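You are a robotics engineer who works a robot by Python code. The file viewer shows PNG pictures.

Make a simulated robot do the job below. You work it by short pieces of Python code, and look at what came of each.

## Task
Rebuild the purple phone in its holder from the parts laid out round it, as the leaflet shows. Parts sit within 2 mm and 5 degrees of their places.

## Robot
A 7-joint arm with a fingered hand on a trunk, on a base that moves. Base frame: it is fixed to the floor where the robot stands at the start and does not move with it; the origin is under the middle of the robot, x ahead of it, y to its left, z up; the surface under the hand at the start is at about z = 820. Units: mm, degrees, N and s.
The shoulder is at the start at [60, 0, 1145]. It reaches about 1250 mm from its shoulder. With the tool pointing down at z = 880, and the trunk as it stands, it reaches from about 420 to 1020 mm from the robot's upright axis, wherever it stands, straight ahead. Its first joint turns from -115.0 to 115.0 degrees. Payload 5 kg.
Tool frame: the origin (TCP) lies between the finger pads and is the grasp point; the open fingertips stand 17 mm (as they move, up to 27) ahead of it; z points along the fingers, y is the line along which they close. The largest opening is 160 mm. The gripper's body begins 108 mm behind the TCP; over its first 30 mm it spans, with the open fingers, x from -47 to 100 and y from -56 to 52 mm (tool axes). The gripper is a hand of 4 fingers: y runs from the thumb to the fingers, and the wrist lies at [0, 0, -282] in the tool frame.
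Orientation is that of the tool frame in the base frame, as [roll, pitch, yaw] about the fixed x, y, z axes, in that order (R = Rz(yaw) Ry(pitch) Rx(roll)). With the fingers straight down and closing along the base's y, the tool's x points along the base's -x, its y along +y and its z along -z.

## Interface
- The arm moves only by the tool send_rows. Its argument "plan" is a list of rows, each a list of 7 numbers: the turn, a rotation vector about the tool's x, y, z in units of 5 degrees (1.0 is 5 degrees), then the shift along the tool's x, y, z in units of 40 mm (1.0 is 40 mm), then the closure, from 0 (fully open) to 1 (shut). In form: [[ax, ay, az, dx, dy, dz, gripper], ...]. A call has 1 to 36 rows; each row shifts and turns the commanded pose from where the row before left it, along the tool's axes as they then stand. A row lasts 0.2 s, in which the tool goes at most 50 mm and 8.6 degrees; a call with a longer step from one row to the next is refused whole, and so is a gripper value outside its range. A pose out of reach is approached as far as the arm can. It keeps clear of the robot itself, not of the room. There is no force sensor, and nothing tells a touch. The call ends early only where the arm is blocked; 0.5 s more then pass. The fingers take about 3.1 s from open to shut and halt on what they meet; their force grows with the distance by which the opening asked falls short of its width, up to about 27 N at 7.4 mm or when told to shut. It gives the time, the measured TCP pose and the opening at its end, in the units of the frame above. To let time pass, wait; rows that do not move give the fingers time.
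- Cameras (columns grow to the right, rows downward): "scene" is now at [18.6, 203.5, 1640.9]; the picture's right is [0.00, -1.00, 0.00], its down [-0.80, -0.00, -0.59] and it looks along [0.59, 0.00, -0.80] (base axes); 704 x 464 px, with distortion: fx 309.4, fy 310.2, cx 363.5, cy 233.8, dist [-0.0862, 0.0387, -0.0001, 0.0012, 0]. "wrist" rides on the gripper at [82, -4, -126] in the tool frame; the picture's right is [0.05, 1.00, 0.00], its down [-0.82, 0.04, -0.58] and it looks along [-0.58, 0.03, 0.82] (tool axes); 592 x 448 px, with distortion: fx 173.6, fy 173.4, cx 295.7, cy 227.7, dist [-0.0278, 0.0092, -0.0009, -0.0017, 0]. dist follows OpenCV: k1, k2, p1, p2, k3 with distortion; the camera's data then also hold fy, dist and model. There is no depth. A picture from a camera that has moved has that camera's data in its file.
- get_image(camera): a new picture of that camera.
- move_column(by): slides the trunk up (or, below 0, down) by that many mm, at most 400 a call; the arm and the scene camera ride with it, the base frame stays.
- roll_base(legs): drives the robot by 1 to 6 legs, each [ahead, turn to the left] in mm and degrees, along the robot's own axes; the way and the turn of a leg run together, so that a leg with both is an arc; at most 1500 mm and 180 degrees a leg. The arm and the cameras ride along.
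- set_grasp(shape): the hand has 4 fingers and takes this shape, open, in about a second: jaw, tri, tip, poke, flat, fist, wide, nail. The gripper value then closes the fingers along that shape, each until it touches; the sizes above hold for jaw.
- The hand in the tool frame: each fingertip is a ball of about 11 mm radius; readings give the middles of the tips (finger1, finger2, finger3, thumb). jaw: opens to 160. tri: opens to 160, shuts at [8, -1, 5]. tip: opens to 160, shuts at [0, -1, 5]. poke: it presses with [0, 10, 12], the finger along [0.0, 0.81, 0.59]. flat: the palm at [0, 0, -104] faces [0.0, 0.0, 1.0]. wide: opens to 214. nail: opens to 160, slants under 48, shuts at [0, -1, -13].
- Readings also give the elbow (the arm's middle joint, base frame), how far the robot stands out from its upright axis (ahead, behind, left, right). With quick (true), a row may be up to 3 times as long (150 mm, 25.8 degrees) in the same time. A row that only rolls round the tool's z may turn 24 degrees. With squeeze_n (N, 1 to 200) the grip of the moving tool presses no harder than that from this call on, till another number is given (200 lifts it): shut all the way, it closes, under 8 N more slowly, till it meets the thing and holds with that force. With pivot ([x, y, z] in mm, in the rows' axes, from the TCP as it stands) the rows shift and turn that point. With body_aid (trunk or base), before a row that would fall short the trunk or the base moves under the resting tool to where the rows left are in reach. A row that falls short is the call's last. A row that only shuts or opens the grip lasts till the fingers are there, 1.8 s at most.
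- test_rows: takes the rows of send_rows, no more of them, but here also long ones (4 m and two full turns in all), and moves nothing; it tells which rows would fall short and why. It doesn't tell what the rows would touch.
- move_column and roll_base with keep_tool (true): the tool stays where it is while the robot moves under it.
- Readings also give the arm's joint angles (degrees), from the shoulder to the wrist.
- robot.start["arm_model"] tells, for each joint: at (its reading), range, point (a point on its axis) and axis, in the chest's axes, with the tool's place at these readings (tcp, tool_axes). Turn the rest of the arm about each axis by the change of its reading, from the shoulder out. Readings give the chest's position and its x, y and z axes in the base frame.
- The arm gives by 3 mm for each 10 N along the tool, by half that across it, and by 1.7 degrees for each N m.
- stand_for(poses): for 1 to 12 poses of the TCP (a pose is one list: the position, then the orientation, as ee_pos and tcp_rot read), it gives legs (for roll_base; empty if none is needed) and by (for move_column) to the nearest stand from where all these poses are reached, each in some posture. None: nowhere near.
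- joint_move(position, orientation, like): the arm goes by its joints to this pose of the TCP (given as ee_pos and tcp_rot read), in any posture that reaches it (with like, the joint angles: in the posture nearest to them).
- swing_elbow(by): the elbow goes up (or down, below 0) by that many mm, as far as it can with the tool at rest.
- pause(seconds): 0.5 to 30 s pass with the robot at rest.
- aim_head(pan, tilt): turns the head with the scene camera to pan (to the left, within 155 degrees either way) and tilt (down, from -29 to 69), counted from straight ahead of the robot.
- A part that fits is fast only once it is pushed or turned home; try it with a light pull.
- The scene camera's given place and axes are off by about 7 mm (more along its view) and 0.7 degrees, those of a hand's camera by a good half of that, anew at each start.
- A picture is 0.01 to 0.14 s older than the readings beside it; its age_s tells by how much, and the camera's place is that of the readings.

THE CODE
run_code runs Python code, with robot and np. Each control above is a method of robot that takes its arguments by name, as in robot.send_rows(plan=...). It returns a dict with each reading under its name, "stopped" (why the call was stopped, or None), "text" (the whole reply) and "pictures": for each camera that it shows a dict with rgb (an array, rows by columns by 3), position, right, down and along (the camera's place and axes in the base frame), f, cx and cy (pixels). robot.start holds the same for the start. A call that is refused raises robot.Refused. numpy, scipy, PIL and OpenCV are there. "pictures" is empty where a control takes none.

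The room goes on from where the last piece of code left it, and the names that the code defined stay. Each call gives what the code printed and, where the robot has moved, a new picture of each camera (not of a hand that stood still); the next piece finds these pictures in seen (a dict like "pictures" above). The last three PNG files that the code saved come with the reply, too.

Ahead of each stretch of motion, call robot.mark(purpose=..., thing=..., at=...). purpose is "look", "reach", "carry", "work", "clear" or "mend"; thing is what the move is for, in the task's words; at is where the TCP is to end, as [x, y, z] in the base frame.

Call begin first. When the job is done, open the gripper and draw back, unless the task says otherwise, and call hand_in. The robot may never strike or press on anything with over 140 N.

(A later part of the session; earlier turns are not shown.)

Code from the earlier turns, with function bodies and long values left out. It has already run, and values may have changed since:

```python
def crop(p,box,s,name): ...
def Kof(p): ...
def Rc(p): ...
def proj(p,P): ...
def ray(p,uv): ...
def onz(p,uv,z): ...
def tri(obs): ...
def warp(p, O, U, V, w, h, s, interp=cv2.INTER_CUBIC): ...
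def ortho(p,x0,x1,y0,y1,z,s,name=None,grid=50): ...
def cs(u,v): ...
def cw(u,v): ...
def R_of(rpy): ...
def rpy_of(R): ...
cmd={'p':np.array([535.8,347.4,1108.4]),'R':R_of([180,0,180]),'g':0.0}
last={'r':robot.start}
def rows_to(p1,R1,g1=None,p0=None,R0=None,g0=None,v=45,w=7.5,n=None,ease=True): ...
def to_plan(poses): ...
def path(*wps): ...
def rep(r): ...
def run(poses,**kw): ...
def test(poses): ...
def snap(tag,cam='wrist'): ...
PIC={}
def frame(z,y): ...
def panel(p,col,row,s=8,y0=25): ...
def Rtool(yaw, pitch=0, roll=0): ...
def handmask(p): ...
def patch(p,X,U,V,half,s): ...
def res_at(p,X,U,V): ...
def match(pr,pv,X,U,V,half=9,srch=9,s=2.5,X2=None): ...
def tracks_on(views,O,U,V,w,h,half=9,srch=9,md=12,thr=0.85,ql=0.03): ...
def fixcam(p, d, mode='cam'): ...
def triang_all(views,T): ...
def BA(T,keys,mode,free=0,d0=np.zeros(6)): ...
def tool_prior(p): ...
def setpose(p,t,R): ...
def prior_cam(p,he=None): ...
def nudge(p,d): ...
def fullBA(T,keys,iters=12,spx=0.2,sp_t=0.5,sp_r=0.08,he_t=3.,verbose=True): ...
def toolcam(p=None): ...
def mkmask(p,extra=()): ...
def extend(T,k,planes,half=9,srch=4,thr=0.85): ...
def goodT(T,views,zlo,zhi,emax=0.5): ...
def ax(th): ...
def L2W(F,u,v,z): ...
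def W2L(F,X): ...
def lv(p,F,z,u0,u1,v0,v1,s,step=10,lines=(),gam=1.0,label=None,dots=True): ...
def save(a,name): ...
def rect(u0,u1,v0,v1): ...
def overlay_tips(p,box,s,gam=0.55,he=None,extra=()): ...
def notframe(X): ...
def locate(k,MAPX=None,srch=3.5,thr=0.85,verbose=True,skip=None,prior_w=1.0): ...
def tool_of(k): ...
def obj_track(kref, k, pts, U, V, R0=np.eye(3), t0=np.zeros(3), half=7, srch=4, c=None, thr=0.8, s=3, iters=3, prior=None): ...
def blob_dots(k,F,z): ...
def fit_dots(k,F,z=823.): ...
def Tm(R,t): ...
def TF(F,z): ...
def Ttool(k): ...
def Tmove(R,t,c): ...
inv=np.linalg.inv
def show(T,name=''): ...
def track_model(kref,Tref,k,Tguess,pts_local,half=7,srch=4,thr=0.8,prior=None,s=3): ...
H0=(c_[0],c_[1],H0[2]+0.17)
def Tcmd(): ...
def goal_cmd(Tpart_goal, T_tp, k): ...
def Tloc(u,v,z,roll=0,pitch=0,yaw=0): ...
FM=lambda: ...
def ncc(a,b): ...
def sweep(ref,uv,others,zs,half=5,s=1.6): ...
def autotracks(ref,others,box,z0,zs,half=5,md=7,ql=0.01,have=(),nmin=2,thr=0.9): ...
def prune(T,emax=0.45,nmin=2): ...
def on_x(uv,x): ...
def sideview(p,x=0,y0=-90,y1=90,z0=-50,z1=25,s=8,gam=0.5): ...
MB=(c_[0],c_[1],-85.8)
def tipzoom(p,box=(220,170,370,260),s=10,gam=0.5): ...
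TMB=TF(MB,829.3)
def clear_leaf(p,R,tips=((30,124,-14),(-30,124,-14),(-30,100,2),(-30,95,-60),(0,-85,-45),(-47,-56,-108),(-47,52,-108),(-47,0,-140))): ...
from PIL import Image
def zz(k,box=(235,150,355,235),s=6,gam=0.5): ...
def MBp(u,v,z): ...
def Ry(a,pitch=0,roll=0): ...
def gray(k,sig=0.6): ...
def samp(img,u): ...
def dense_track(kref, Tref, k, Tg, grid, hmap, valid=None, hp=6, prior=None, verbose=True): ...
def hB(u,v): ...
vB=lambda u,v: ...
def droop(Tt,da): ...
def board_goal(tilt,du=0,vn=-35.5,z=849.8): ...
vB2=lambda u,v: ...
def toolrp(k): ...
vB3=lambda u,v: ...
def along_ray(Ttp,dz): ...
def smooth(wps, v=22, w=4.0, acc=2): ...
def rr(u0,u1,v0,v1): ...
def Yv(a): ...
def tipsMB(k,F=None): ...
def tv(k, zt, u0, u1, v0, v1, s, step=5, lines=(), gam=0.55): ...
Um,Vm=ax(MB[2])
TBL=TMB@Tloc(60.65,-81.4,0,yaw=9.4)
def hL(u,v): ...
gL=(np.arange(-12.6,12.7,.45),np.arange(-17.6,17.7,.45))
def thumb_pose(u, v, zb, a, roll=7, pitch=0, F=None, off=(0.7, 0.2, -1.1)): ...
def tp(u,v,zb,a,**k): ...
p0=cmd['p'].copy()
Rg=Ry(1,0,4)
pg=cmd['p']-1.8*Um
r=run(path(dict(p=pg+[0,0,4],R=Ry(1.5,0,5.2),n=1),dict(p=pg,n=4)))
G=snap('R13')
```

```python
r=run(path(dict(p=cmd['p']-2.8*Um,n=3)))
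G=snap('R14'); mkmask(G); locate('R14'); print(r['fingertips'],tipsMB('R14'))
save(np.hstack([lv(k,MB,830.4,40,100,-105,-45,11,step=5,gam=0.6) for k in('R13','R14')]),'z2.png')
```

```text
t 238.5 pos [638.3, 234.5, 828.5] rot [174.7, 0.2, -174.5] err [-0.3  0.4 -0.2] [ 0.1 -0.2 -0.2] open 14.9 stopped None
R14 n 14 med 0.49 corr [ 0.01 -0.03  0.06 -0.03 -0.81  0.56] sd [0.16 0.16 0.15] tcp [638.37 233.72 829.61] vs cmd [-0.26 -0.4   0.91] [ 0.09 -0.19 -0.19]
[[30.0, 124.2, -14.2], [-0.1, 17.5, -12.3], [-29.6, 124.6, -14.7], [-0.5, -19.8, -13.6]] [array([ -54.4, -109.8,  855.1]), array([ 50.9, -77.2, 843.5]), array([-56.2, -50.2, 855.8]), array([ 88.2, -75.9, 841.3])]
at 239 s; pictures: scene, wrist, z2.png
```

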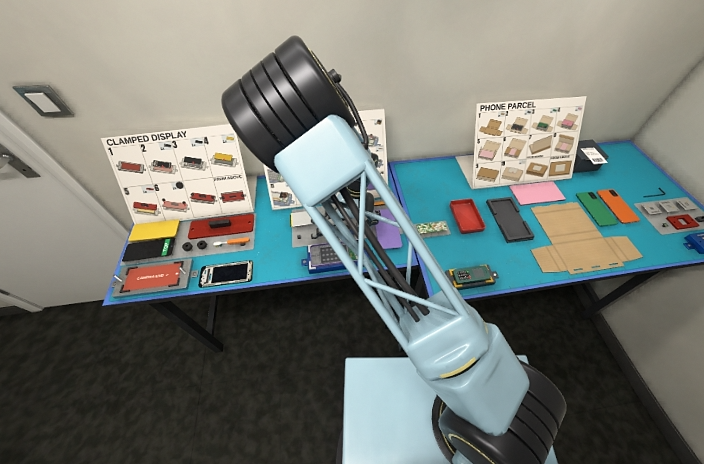

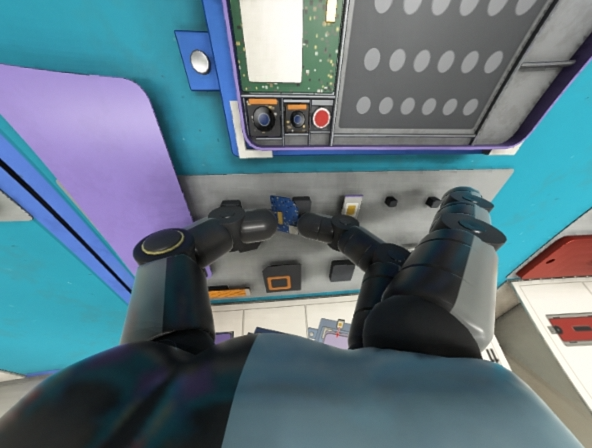

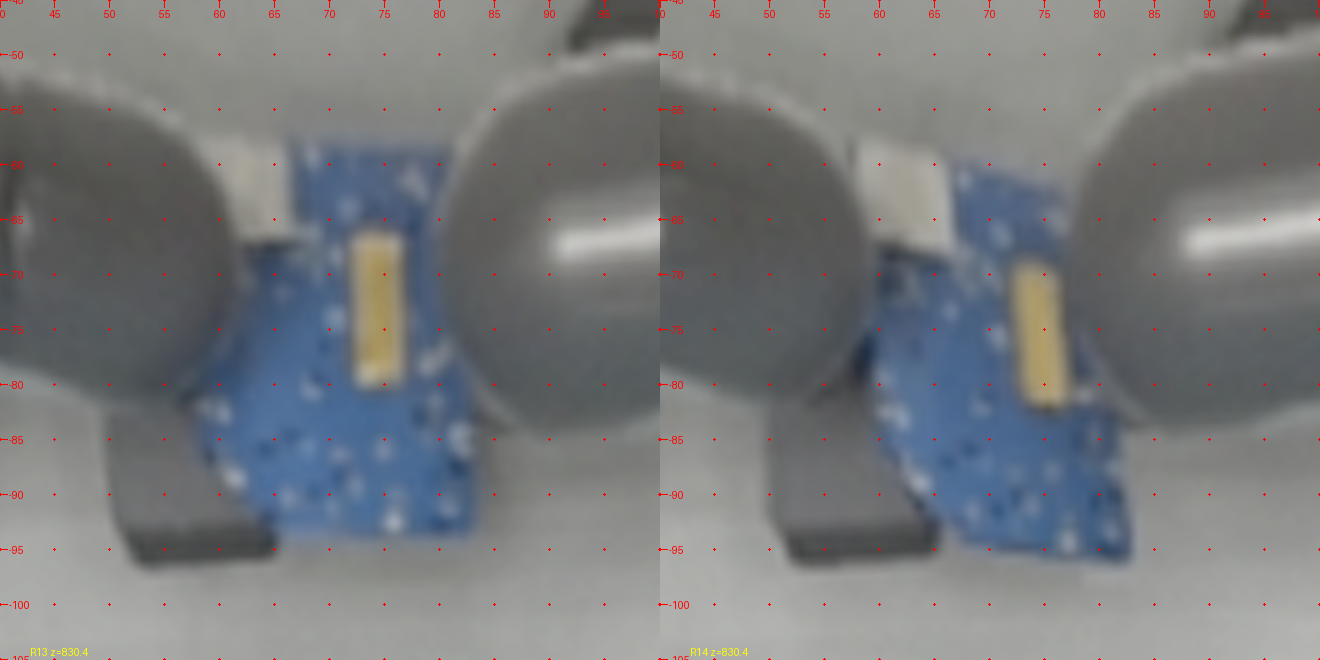

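```python
p0=cmd['p'].copy()
robot.mark(purpose='mend',thing='blue board',at=list(p0+12.5*Um))
r=run(path(dict(p=p0+12.5*Um+[0,0,0.6],R=Ry(1.5,0,2.5),n=6),dict(p=p0+4*Um+[0,0,0.6],n=3),dict(p=p0+3*Um+[0,0,22],n=2)))
G=snap('S1'); mkmask(G); locate('S1'); print(r['fingertips'],tipsMB('S1'))
save(np.hstack([lv('S1',MB,823,30,150,-120,-10,9,step=5,gam=0.6)]),'z2.png')
```

```text
t 241.5 pos [636.6, 231.0, 850.5] rot [177.3, 0.0, -174.4] err [-2.2 -0.1 -0.2] [ 0.2  0.  -0.1] open 14.9 stopped None
S1 n 33 med 0.35 corr [ 0.09  0.    0.05  0.41 -0.61  0.77] sd [0.13 0.13 0.1 ] tcp [637.46 230.91 851.89] vs cmd [-1.39 -0.22  1.19] [ 0.31  0.07 -0.11]
[[30.0, 124.2, -14.2], [-0.1, 17.5, -12.3], [-29.6, 124.6, -14.7], [-0.5, -19.8, -13.6]] [array([ -52.6, -111. ,  872.2]), array([ 53.1, -78.3, 865. ]), array([-54.5, -51.4, 872.7]), array([ 90.4, -77. , 864.5])]
at 242 s; pictures: scene, wrist, z2.png
```

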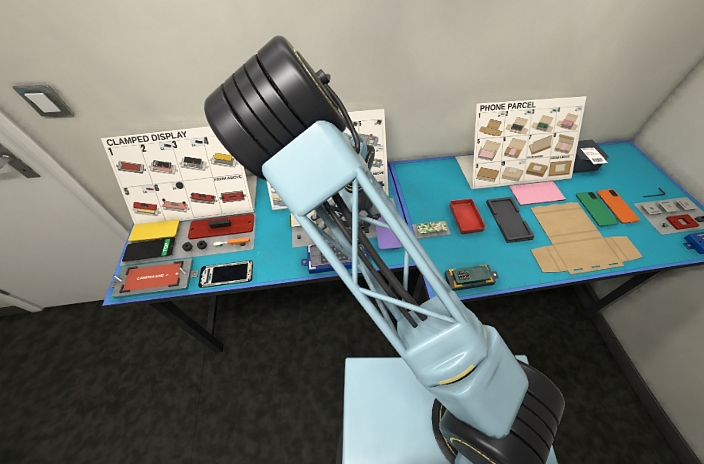

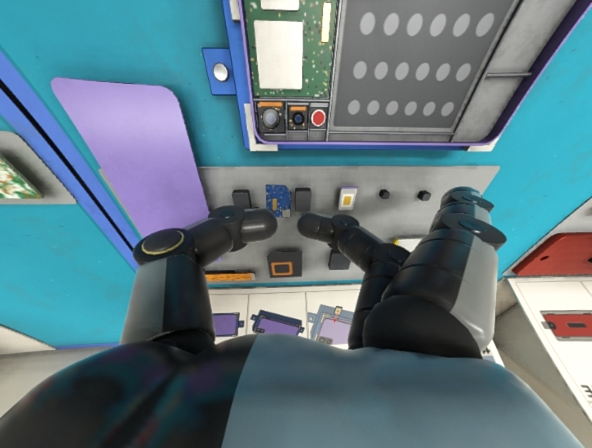

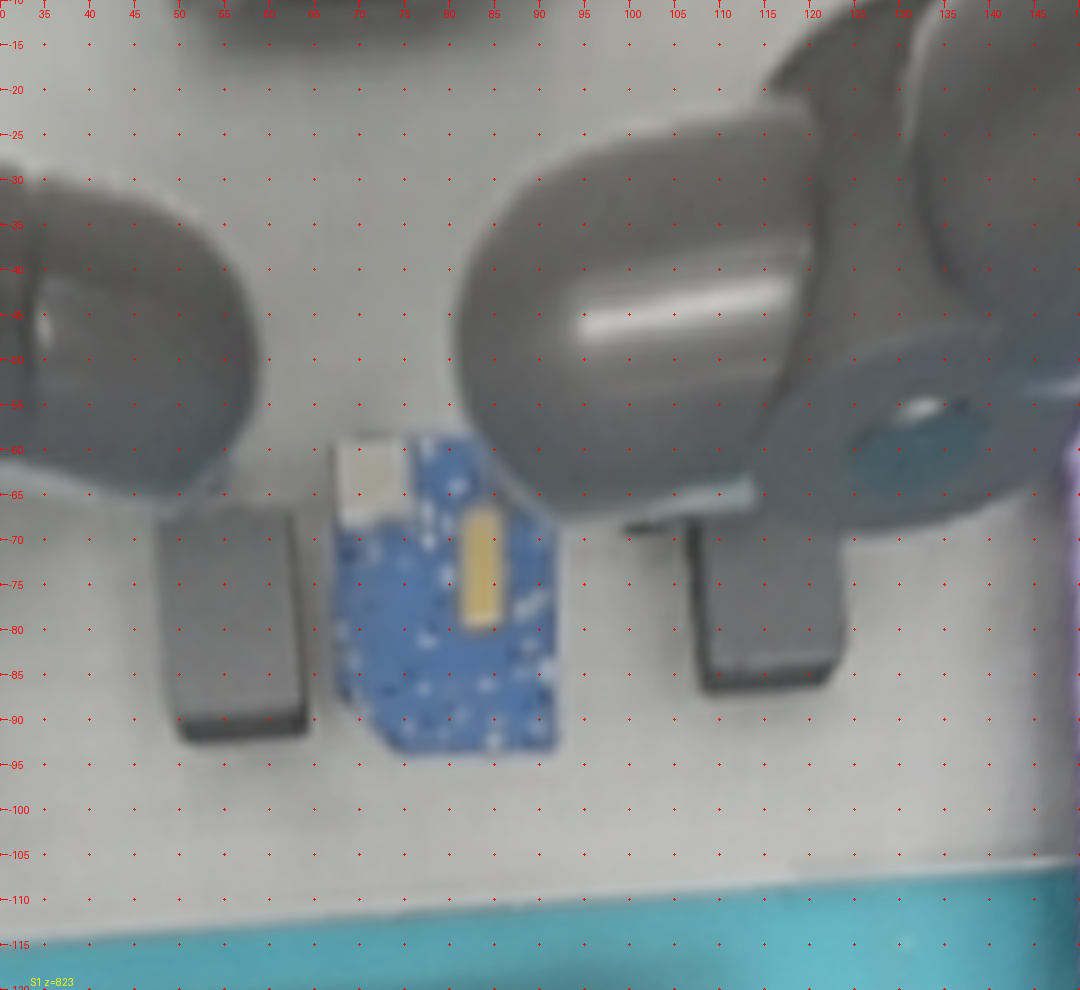

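```python
def R2(a): a=np.radians(a); return np.array([[np.cos(a),-np.sin(a)],[np.sin(a),np.cos(a)]])
polyL=np.array([(12.5,-17.6),(12.5,17.6),(-12.5,17.6),(-12.5,-11),(-6,-17.6)])
def closest(poly,q):
    best=None
    for i in range(len(poly)):
        a,b=poly[i],poly[(i+1)%len(poly)]; t=np.clip((q-a)@(b-a)/((b-a)@(b-a)),0,1); p=a+t*(b-a); d=np.linalg.norm(q-p)
        if best is None or d<best[0]: best=(d,p)
    return best
def pushsim(poly,x0,pathpts,rp=5.3,c=18.,mu=0.8,com=np.zeros(2)):
    x=np.array(x0,float); out=[x.copy()]
    P=[]
    for a,b in zip(pathpts[:-1],pathpts[1:]):
        a,b=np.array(a,float),np.array(b,float); n=int(np.linalg.norm(b-a)/0.2)+1; P+=[a+(b-a)*i/n for i in range(n)]
    for p,p2 in zip(P[:-1],P[1:]):
        R=R2(x[2]); q=R.T@(p2-x[:2]); d,pc=closest(poly,q)
        if d<rp:
            n=(pc-q)/d; t=np.array([-n[1],n[0]]); r=pc-com; vp=n*(rp-d)+t*(t@(R.T@(p2-p)))
            rx=np.array([-r[1],r[0]]); A=np.eye(2)+np.outer(rx,rx)/c**2
            f=np.linalg.solve(A,vp)
            if abs(f@t)>mu*(f@n):
                f=n+np.sign(f@t)*mu*t; f*= (rp-d)/(n@A@f)
            x[:2]+=R@f; x[2]+=np.degrees(rx@f/c**2)
        out.append(x.copy())
    return np.array(out)
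def clr(poly,xs,pt): return min(closest(poly,R2(x[2]).T@(np.array(pt)-x[:2]))[0] for x in xs[::5])
for pts in ([(81.5,-102),(81.5,-99),(81.5,-80),(78,-63)],[(82.5,-102),(82.5,-99),(82,-80),(77,-62)],[(83,-102),(83,-99),(82,-82),(76,-62)],[(82,-102),(82,-99),(81,-80),(77,-62)]):
    for c,mu in((14,.4),(18,.8),(21,1.5)):
        xs=pushsim(polyL,(79.7,-76.1,0),pts,c=c,mu=mu); print(pts[1:],c,mu,np.round(xs[-1],1),'ped %.1f spk %.1f'%(clr(polyL,xs,(62.8,-70)),clr(polyL,xs,(92,-45))))
save(np.hstack([lv(k,MB,825,70,160,-95,-15,8,step=5,gam=0.6) for k in('R8','R14')]),'z2.png')
```

```text
[(81.5, -99), (81.5, -80), (78, -63)] 14 0.4 [ 75.3 -40.4   3.1] ped 3.8 spk 1.7
[(81.5, -99), (81.5, -80), (78, -63)] 18 0.8 [ 75.7 -40.4   1.9] ped 3.9 spk 1.3
[(81.5, -99), (81.5, -80), (78, -63)] 21 1.5 [ 75.8 -40.3   1.3] ped 4.0 spk 1.1
[(82.5, -99), (82, -80), (77, -62)] 14 0.4 [ 72.9 -39.6   4.5] ped 3.2 spk 2.5
[(82.5, -99), (82, -80), (77, -62)] 18 0.8 [ 73.4 -39.4   2.8] ped 3.4 spk 2.0
[(82.5, -99), (82, -80), (77, -62)] 21 1.5 [ 73.6 -39.4   2. ] ped 3.5 spk 1.7
[(83, -99), (82, -82), (76, -62)] 14 0.4 [ 71.9 -39.5   3. ] ped 2.4 spk 2.9
[(83, -99), (82, -82), (76, -62)] 18 0.8 [ 72.2 -39.4   1.7] ped 2.6 spk 2.4
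[(83, -99), (82, -82), (76, -62)] 21 1.5 [ 72.4 -39.4   1.1] ped 2.7 spk 2.1
[(82, -99), (81, -80), (77, -62)] 14 0.4 [ 74.2 -39.4   1.6] ped 3.1 spk 1.9
[(82, -99), (81, -80), (77, -62)] 18 0.8 [ 74.5 -39.3   0.9] ped 3.2 spk 1.6
[(82, -99), (81, -80), (77, -62)] 21 1.5 [ 74.6 -39.3   0.5] ped 3.2 spk 1.5
at 242 s; pictures: z2.png
```

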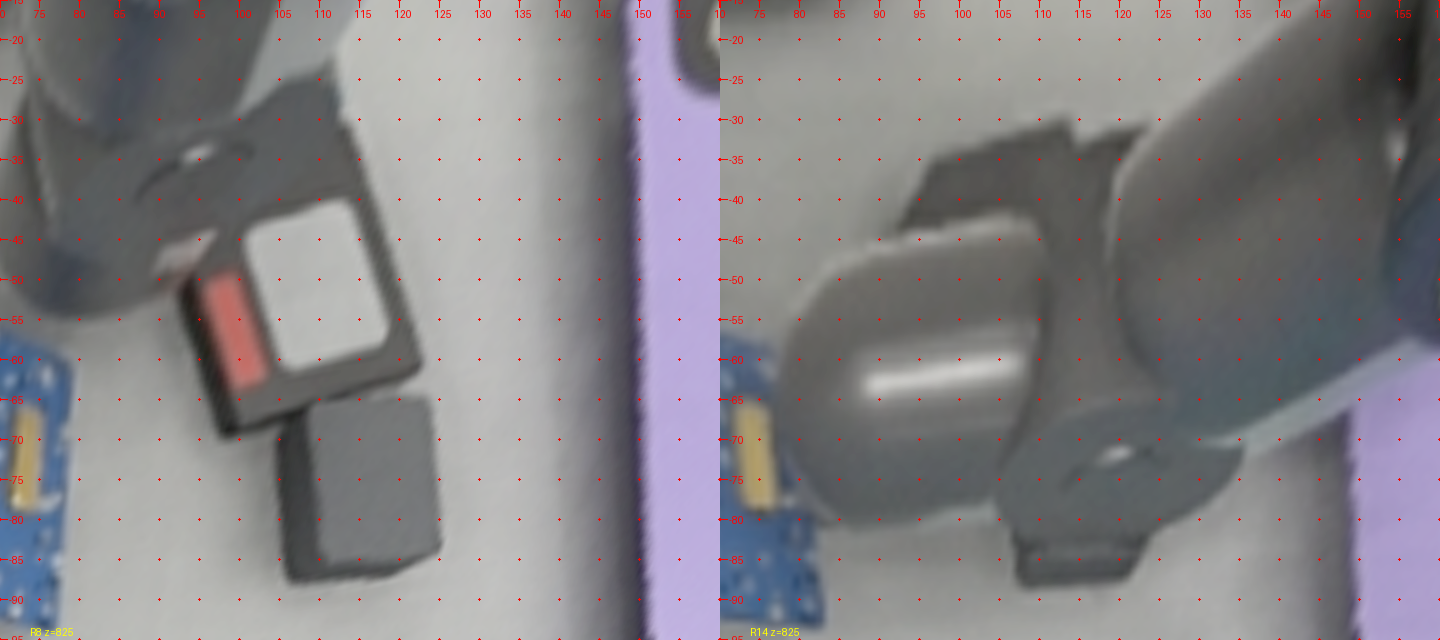

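```python
for pts in ([(85,-102),(85,-99),(84,-82),(77,-64)],[(86,-102),(86,-99),(84,-80),(77,-63)],[(87,-102),(87,-99),(85,-80),(76,-62)],[(88,-102),(88,-99),(86,-82),(76,-63)],[(86,-102),(86,-99),(86,-82),(76,-62)]):
    for c,mu in((14,.4),(18,.8),(21,1.5)):
        xs=pushsim(polyL,(79.7,-76.1,0),pts,c=c,mu=mu); print(pts[1:],c,mu,np.round(xs[-1],1),'ped %.1f spk %.1f'%(clr(polyL,xs,(62.8,-70)),clr(polyL,xs,(92,-45))))
```

```text
[(85, -99), (84, -82), (77, -64)] 14 0.4 [ 68.3 -42.6  11.5] ped 1.2 spk 4.5
[(85, -99), (84, -82), (77, -64)] 18 0.8 [ 69.4 -42.1   7.9] ped 1.7 spk 3.7
[(85, -99), (84, -82), (77, -64)] 21 1.5 [ 70.  -41.9   6. ] ped 1.9 spk 3.3
[(86, -99), (84, -80), (77, -63)] 14 0.4 [ 66.3 -42.4  15.5] ped 0.6 spk 5.0
[(86, -99), (84, -80), (77, -63)] 18 0.8 [ 67.6 -41.7  10.8] ped 1.1 spk 4.3
[(86, -99), (84, -80), (77, -63)] 21 1.5 [ 68.3 -41.3   8.4] ped 1.5 spk 3.9
[(87, -99), (85, -80), (76, -62)] 14 0.4 [ 63.5 -42.2  18.5] ped 0.1 spk 5.7
[(87, -99), (85, -80), (76, -62)] 18 0.8 [ 65.  -41.2  12.8] ped 0.6 spk 4.9
[(87, -99), (85, -80), (76, -62)] 21 1.5 [ 65.9 -40.7   9.9] ped 1.0 spk 4.4
[(88, -99), (86, -82), (76, -63)] 14 0.4 [ 62.2 -43.8  19.8] ped 0.1 spk 6.2
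[(88, -99), (86, -82), (76, -63)] 18 0.8 [ 63.8 -42.6  13.9] ped 0.0 spk 5.4
[(88, -99), (86, -82), (76, -63)] 21 1.5 [ 64.6 -42.   10.8] ped 0.1 spk 4.9
[(86, -99), (86, -82), (76, -62)] 14 0.4 [ 64.9 -41.6  16.9] ped 0.8 spk 5.3
[(86, -99), (86, -82), (76, -62)] 18 0.8 [ 66.4 -40.8  11.4] ped 1.5 spk 4.3
[(86, -99), (86, -82), (76, -62)] 21 1.5 [ 67.2 -40.4   8.6] ped 1.9 spk 3.7
at 242 s; pictures: none, as the robot has not moved
```

```python
ps_,Rg=thumb_pose(86.5,-104,820.2,0)
robot.mark(purpose='mend',thing='blue board',at=list(thumb_pose(76,-63,820.2,0)[0]))
p0=cmd['p']
ps=smooth([(p0+[-3,10,22],Ry(1,0,4),0.65),(ps_+[2,-25,34],Rg,0.25),(ps_+[0,0,20],Rg,0.0)],v=35)
r=run(ps+[(ps[-1][0],Rg,0.0)])
print(r['fingertips'])
G=snap('S2'); mkmask(G); locate('S2'); print(tipsMB('S2'), W2L(H0,(Ttool('S2')@np.r_[r['fingertips'][1],1])[:3]), W2L(H0,(Ttool('S2')@np.r_[r['fingertips'][3],1])[:3]))
```

```text
t 245.8 pos [605.5, 302.2, 868.0] rot [173.2, 0.0, -175.9] err [-1.6 -0.8  0.5] [-0.2 -0.  -0.1] open 97.1 stopped None
[[30.0, 124.2, -14.2], [0.8, 60.3, 7.2], [-29.6, 124.6, -14.7], [-0.2, -62.2, 4.2]]
S2 n 46 med 0.48 corr [ 0.02 -0.15 -0.05  0.16  0.34 -0.33] sd [0.15 0.11 0.16] tcp [606.13 302.9  868.53] vs cmd [-0.98 -0.07  0.99] [-0.13 -0.13 -0.21]
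[array([-125.9, -133.6,  897.4]), array([ -64.9, -104.5,  868.6]), array([-126. ,  -74. ,  898.1]), array([  57.1, -104. ,  856.9])] [-74.56155072  78.85701179 868.58630351] [ 47.14115663  70.55294307 856.9354037 ]
at 246 s; pictures: scene, wrist
```

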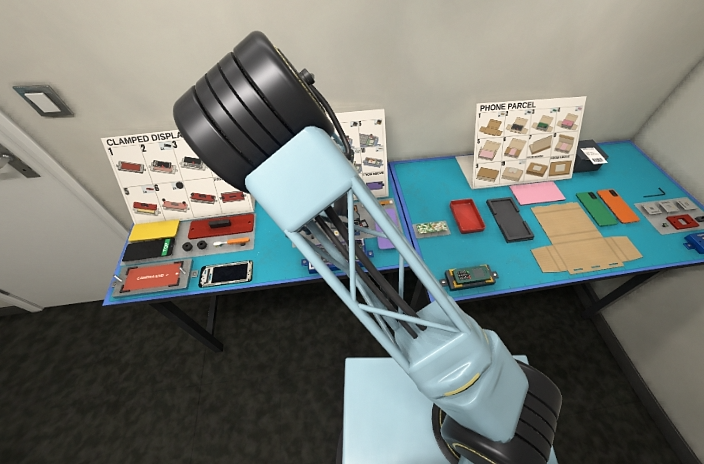

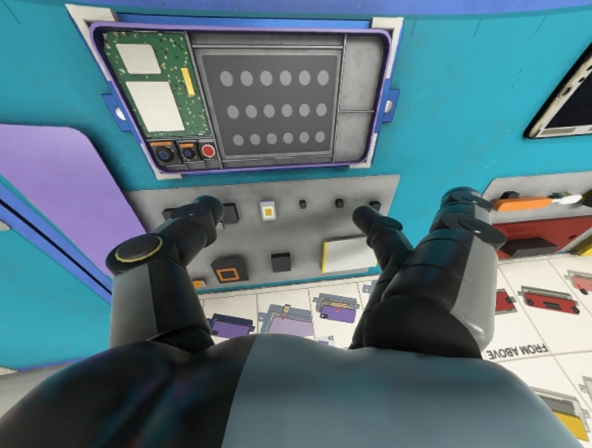

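```python
r=robot.get_image(camera='wrist'); print(r.get('opening'),r.get('fingertips'),r['text'][:300])
Image.fromarray(r['pictures']['wrist']['rgb']).save('w.png')
```

```text
None None taken
at 247 s; pictures: w.png
```

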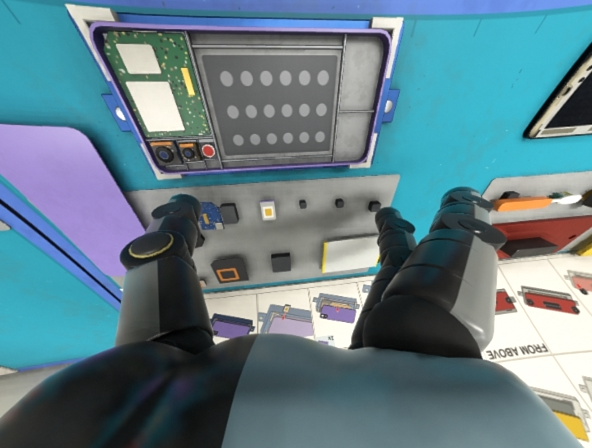

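```python
r=run(path(dict(tp(86.5,-104,820.3,0),n=3),dict(tp(86.5,-82,820.3,0),n=4,ease=False),dict(tp(76,-63,820.3,0),n=4,ease=False)))
G=snap('S3'); mkmask(G); locate('S3'); print(r['fingertips'],tipsMB('S3'))
save(np.hstack([lv('S3',MB,823,20,140,-110,-10,9,step=10,gam=0.6)]),'z2.png')
```

```text
t 249.5 pos [646.1, 316.1, 849.1] rot [173.3, 0.0, -175.9] err [-1.1 -0.3  1.5] [-0.3 -0.  -0.1] open 159.5 stopped None
S3 n 43 med 0.19 corr [-0.04  0.05 -0.02  0.64  0.08 -0.03] sd [0.11 0.15 0.11] tcp [646.13 315.87 849.05] vs cmd [-1.09 -0.58  1.41] [-0.32  0.07 -0.15]
[[30.0, 124.2, -14.2], [0.2, 91.0, 7.2], [-29.6, 124.6, -14.7], [0.0, -91.5, 3.9]] [array([-135.9,  -92.7,  877.7]), array([-105.4,  -63.1,  852.5]), array([-136.1,  -33.1,  878.1]), array([ 76.3, -63.4, 834.5])]
at 250 s; pictures: scene, wrist, z2.png
```

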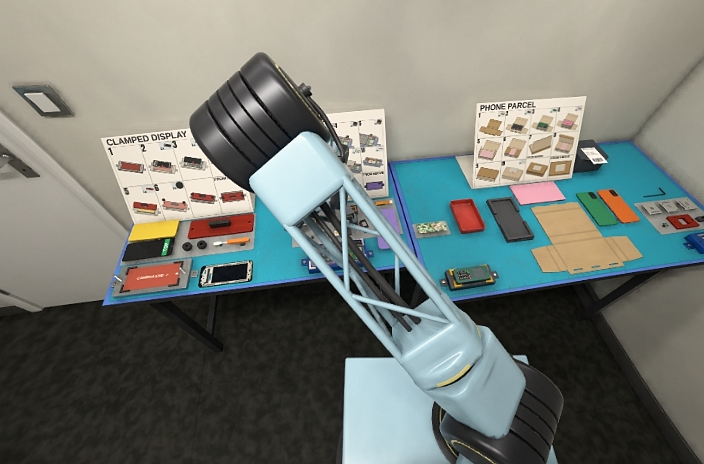

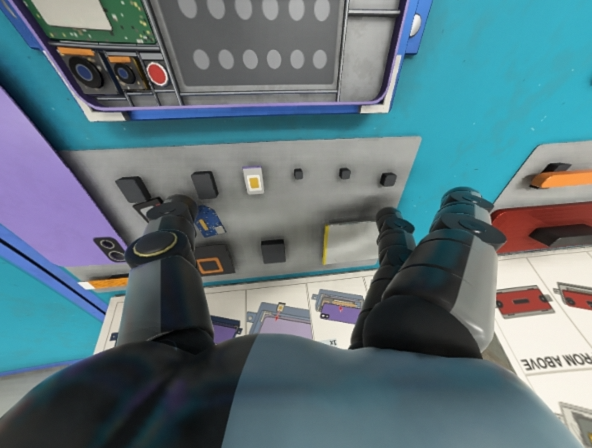

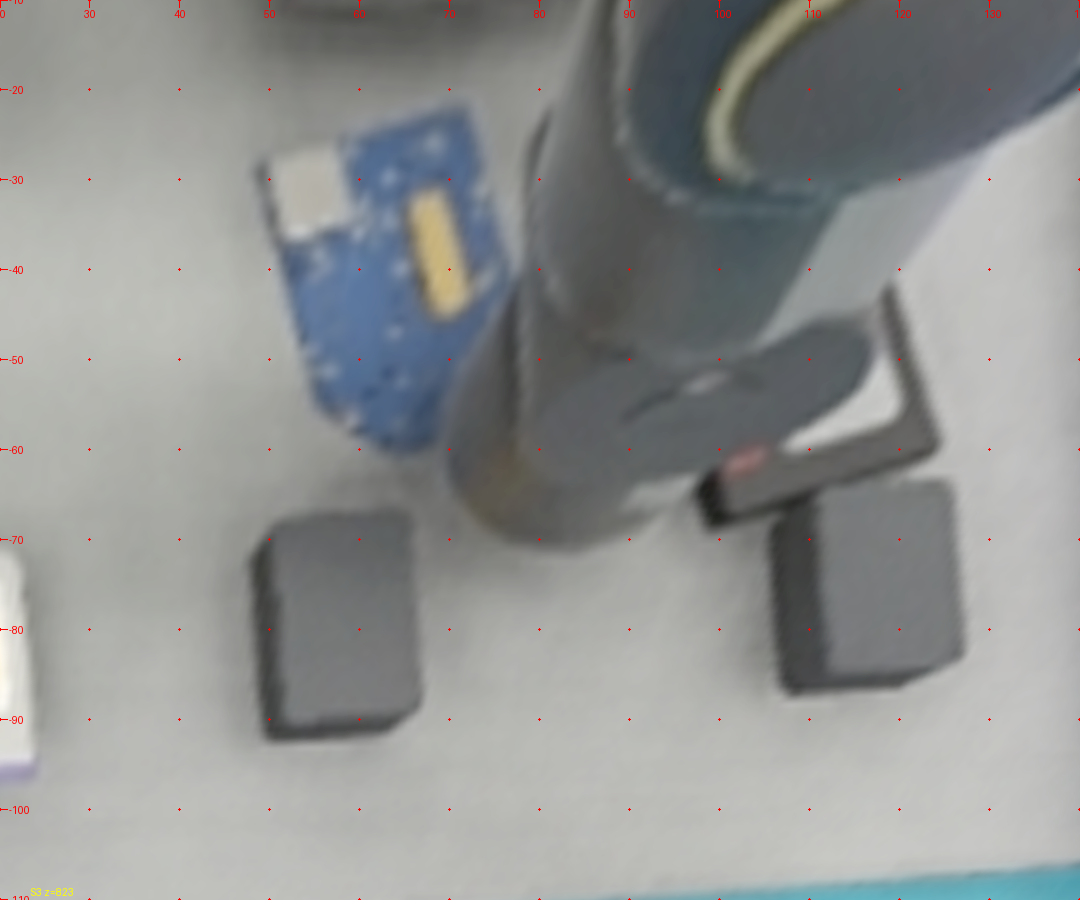

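```python
TL=dense_track('N1',TBL,'S3',TMB@Tloc(64.8,-41.7,-7.7,yaw=14.5),gL,hL,lambda u,v:~((u>2)&(v<2)),prior=[9,9,.2,.2,.2,9]); show(inv(TMB)@TL,'MB')
x0=(64.8,-41.7,14.5)
for pts in ([(83,-34),(58,-41)],[(83,-35),(57,-42)],[(83,-33),(57,-40)],[(83,-35),(57,-40)]):
    for c,mu in((14,.4),(18,.8)):
        xs=pushsim(polyL,x0,pts,c=c,mu=mu); print(pts,c,mu,np.round(xs[-1],1),'ped %.1f %.1f'%(clr(polyL,xs,(62.8,-70)),clr(polyL,xs,(48.3,-71))))
```

```text
dense S3 rms 0.635
MB [ 66.42 -39.05 -11.29] [ 0.27  1.92 15.12]
[(83, -34), (58, -41)] 14 0.4 [ 43.2 -50.6  27.4] ped 7.9 2.9
[(83, -34), (58, -41)] 18 0.8 [ 42.7 -49.9  23.4] ped 8.3 4.0
[(83, -35), (57, -42)] 14 0.4 [ 41.4 -50.1  24. ] ped 8.4 4.2
[(83, -35), (57, -42)] 18 0.8 [ 41.  -49.6  21. ] ped 8.7 5.0
[(83, -33), (57, -40)] 14 0.4 [ 43.5 -51.5  33.2] ped 7.5 1.8
[(83, -33), (57, -40)] 18 0.8 [ 42.6 -50.5  27.4] ped 8.1 3.2
[(83, -35), (57, -40)] 14 0.4 [ 42.  -49.2  29.1] ped 8.8 4.4
[(83, -35), (57, -40)] 18 0.8 [ 41.5 -48.3  24.5] ped 9.1 5.6
at 250 s; pictures: none, as the robot has not moved
```

```python
robot.mark(purpose='mend',thing='blue board',at=list(thumb_pose(55,-42,820.3,22)[0]))
r=run(path(dict(tp(77.5,-63,829,4),n=1),dict(tp(83,-35,829,22),n=3),dict(tp(83,-35,820.3,22),n=2),dict(tp(55,-42,820.3,22),n=5)))
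G=snap('S4'); mkmask(G); locate('S4'); print(r['fingertips'],tipsMB('S4'))
save(np.hstack([lv('S4',MB,823,0,120,-100,-10,9,step=10,gam=0.6)]),'z2.png')
```

```text
t 252.6 pos [632.1, 330.4, 849.2] rot [173.2, 0.1, -153.8] err [-1.2  0.4  1.6] [-0.1 -0.2 -0. ] open 160.1 stopped None
S4 n 79 med 0.35 corr [-0.05 -0.05 -0.01  0.5  -0.06  0.62] sd [0.08 0.07 0.07] tcp [632.28 329.91 849.73] vs cmd [-0.99 -0.07  2.09] [-0.14 -0.23 -0.  ]
[[30.0, 124.2, -14.2], [0.2, 91.0, 7.2], [-29.6, 124.6, -14.7], [0.7, -92.0, 5.9]] [array([-130.7, -149.4,  878.4]), array([-113.7, -110.3,  853.3]), array([-153.3,  -94.2,  879.1]), array([ 55.1, -42.6, 833. ])]
at 253 s; pictures: scene, wrist, z2.png
```

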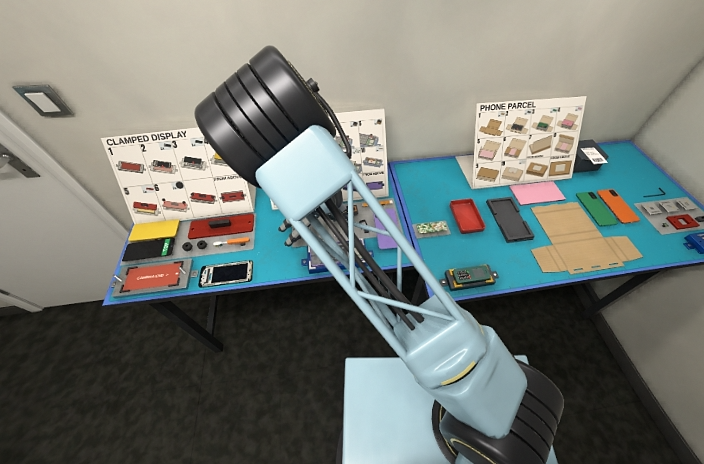

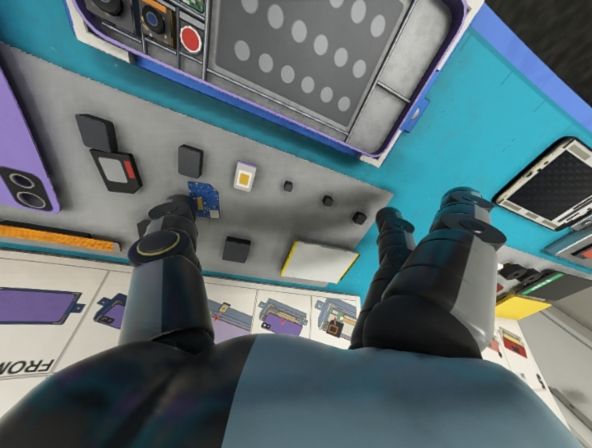

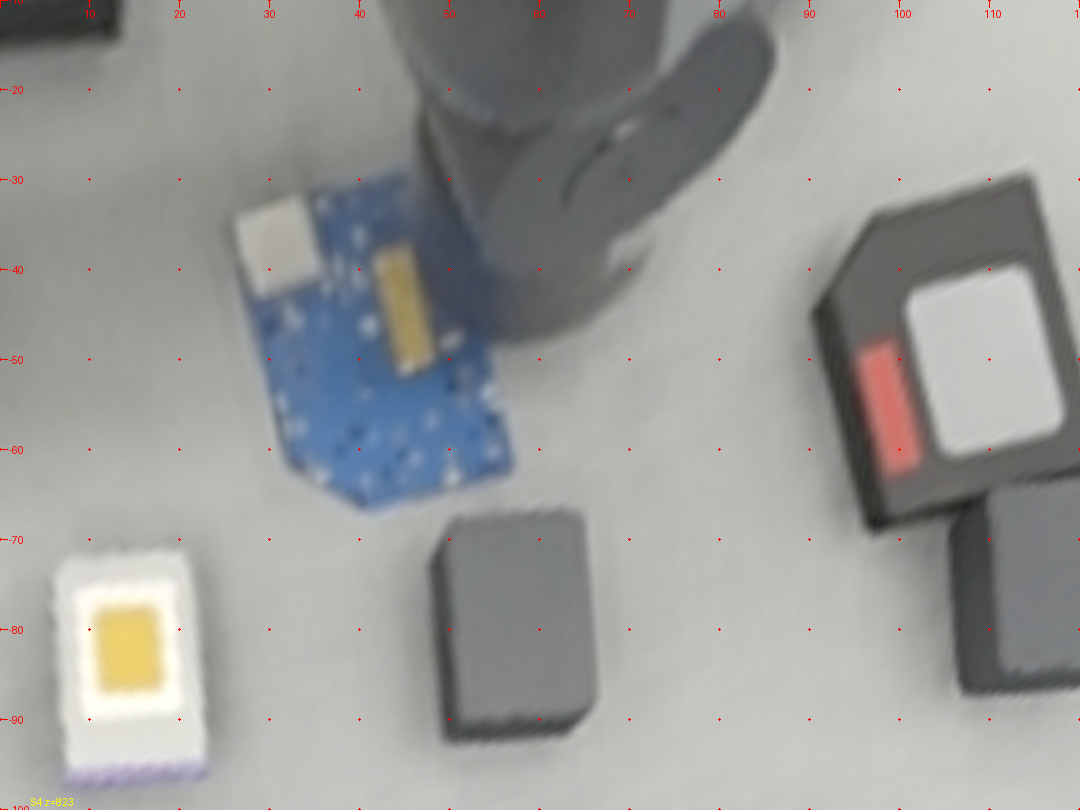

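```python
a=17.5
c=np.array([41.0,-48.3])+1.5*Yv(a)
pg=MBp(c[0],c[1],820.2)+[0.8,0.1,0]
robot.mark(purpose='reach',thing='blue board',at=list(pg))
p0=cmd['p']
ps=smooth([(p0+[0,0,18],cmd['R'],0.08),(pg+[-8,25,42],Ry(a,0,3),0.5),(pg+[0,0,26],Ry(a),0.80),(pg+[0,0,15],Ry(a),0.81)],v=35)
r=run(ps+[(ps[-1][0],ps[-1][1],0.81)])
G=snap('S5'); mkmask(G); locate('S5'); print(r['fingertips'],tipsMB('S5'))
zt=tool_of('S5')[0][2]-822.7
save(np.hstack([tv('S5',zt,-30,35,-28,28,11),tv('S5',0.8,-30,35,-28,28,11)]),'z2.png')
save(lv('S4',MB,834.3,-150,-30,-80,30,7,step=10,gam=0.6),'z.png')
```

```text
t 256.5 pos [662.7, 263.8, 836.3] rot [179.9, -0.1, -158.5] err [-2.5  0.4  1.1] [ 0.1  0.1 -0.2] open 31.6 stopped None
S5 n 39 med 0.42 corr [ 0.04  0.07  0.07  0.72 -0.51 -0.35] sd [0.12 0.17 0.09] tcp [663.87 262.88 836.52] vs cmd [-1.32 -0.57  1.32] [ 0.12  0.21 -0.1 ]
[[30.0, 125.2, -15.1], [0.0, 24.9, -12.1], [-29.9, 122.5, -13.0], [-0.1, -29.4, -12.8]] [array([ -70.5, -115.3,  852.1]), array([ 16.3, -56.7, 848.7]), array([-85.8, -57.4, 849.9]), array([ 68.1, -40.4, 849.2])]
at 257 s; pictures: scene, wrist, z2.png, z.png
```

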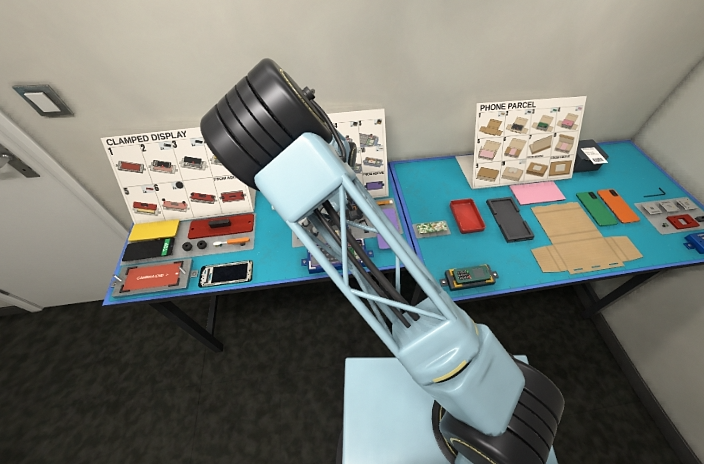

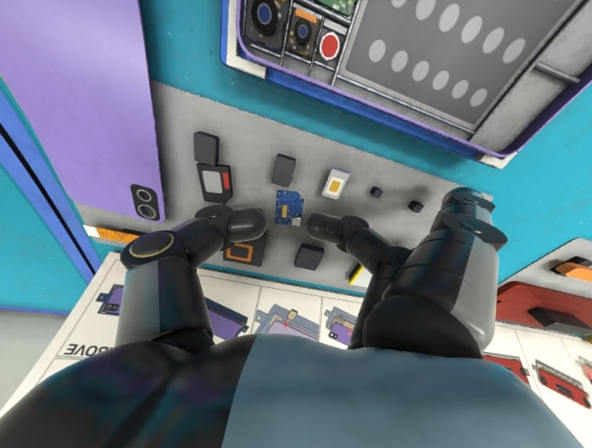

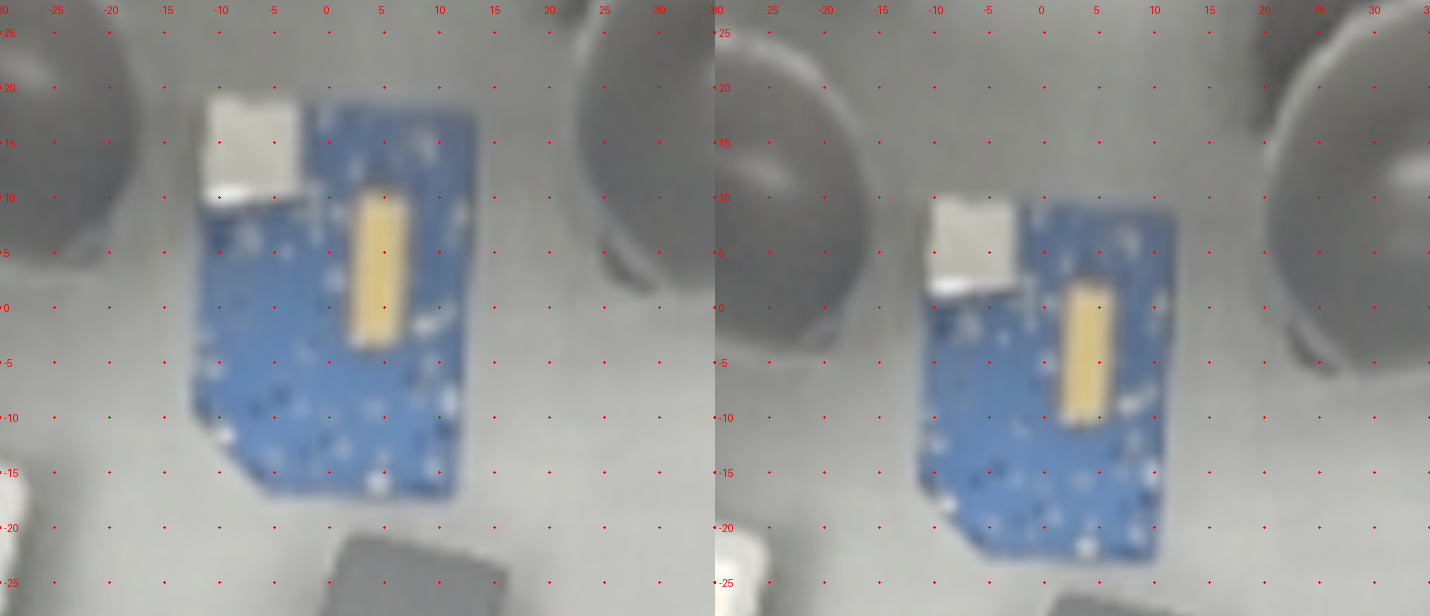

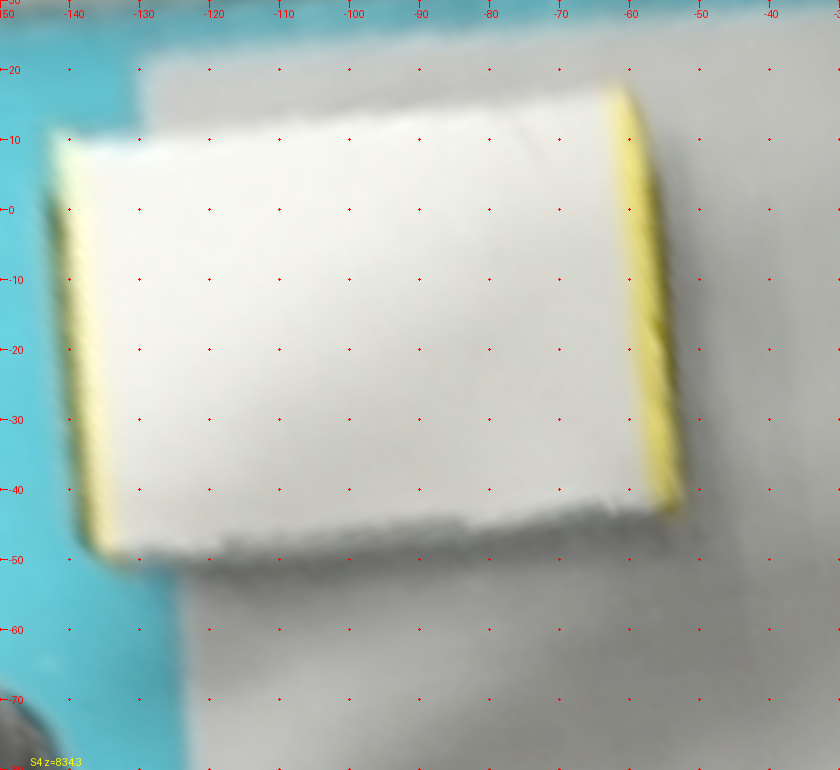

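```python
print(list(PIC.keys())[-12:])
snap('V1'); 
print(last['r']['text'])
a=PIC['V1']['rgb']; im=Image.fromarray((255*(a/255.)**0.6).astype(np.uint8)).rotate(180).resize((1184,896),Image.BICUBIC); im.save('a.png')
save(tv('V1',15,-60,60,-50,50,9),'b.png')
s=robot.get_image(camera='scene')['pictures']['scene']; Image.fromarray(s['rgb']).resize((1408,928),Image.BICUBIC).save('c.png')
```

```text
['R7', 'R8', 'R9', 'R10', 'R11', 'R12', 'R13', 'R14', 'S1', 'S3', 'S4', 'S5']
t: 256.5
ee_pos: [662.7, 263.8, 836.3]
tcp_rot: [179.9, -0.1, -158.5]
opening: 31.6
shape: nail
fingertips: [[30.0, 125.2, -15.1], [0.0, 24.9, -12.1], [-29.9, 122.5, -13.0], [-0.1, -29.4, -12.8]]
joint angles: [-52.7, 50.9, -40.0, 104.1, -133.0, -43.2, 55.2]
elbow: [329.0, 309.2, 1436.7]
joints allow a turn about the tool's z of: [130.0, -250.0]
trunk travel left (down, up): [-500.0, 490.0]
robot x, y, heading: [-4.6, -0.4, -0.1]
stands out: [727.0, 310.0, 406.0, 350.0]
chest position: [0.9, 0.8, 1144.3]
chest axes: [[1.0, 0.0, -0.0002], [0.0, 1.0, -0.0003], [0.0002, 0.0003, 1.0]]
head pan, tilt: [0.0, 53.5]
at 257 s; pictures: a.png, b.png, c.png
```

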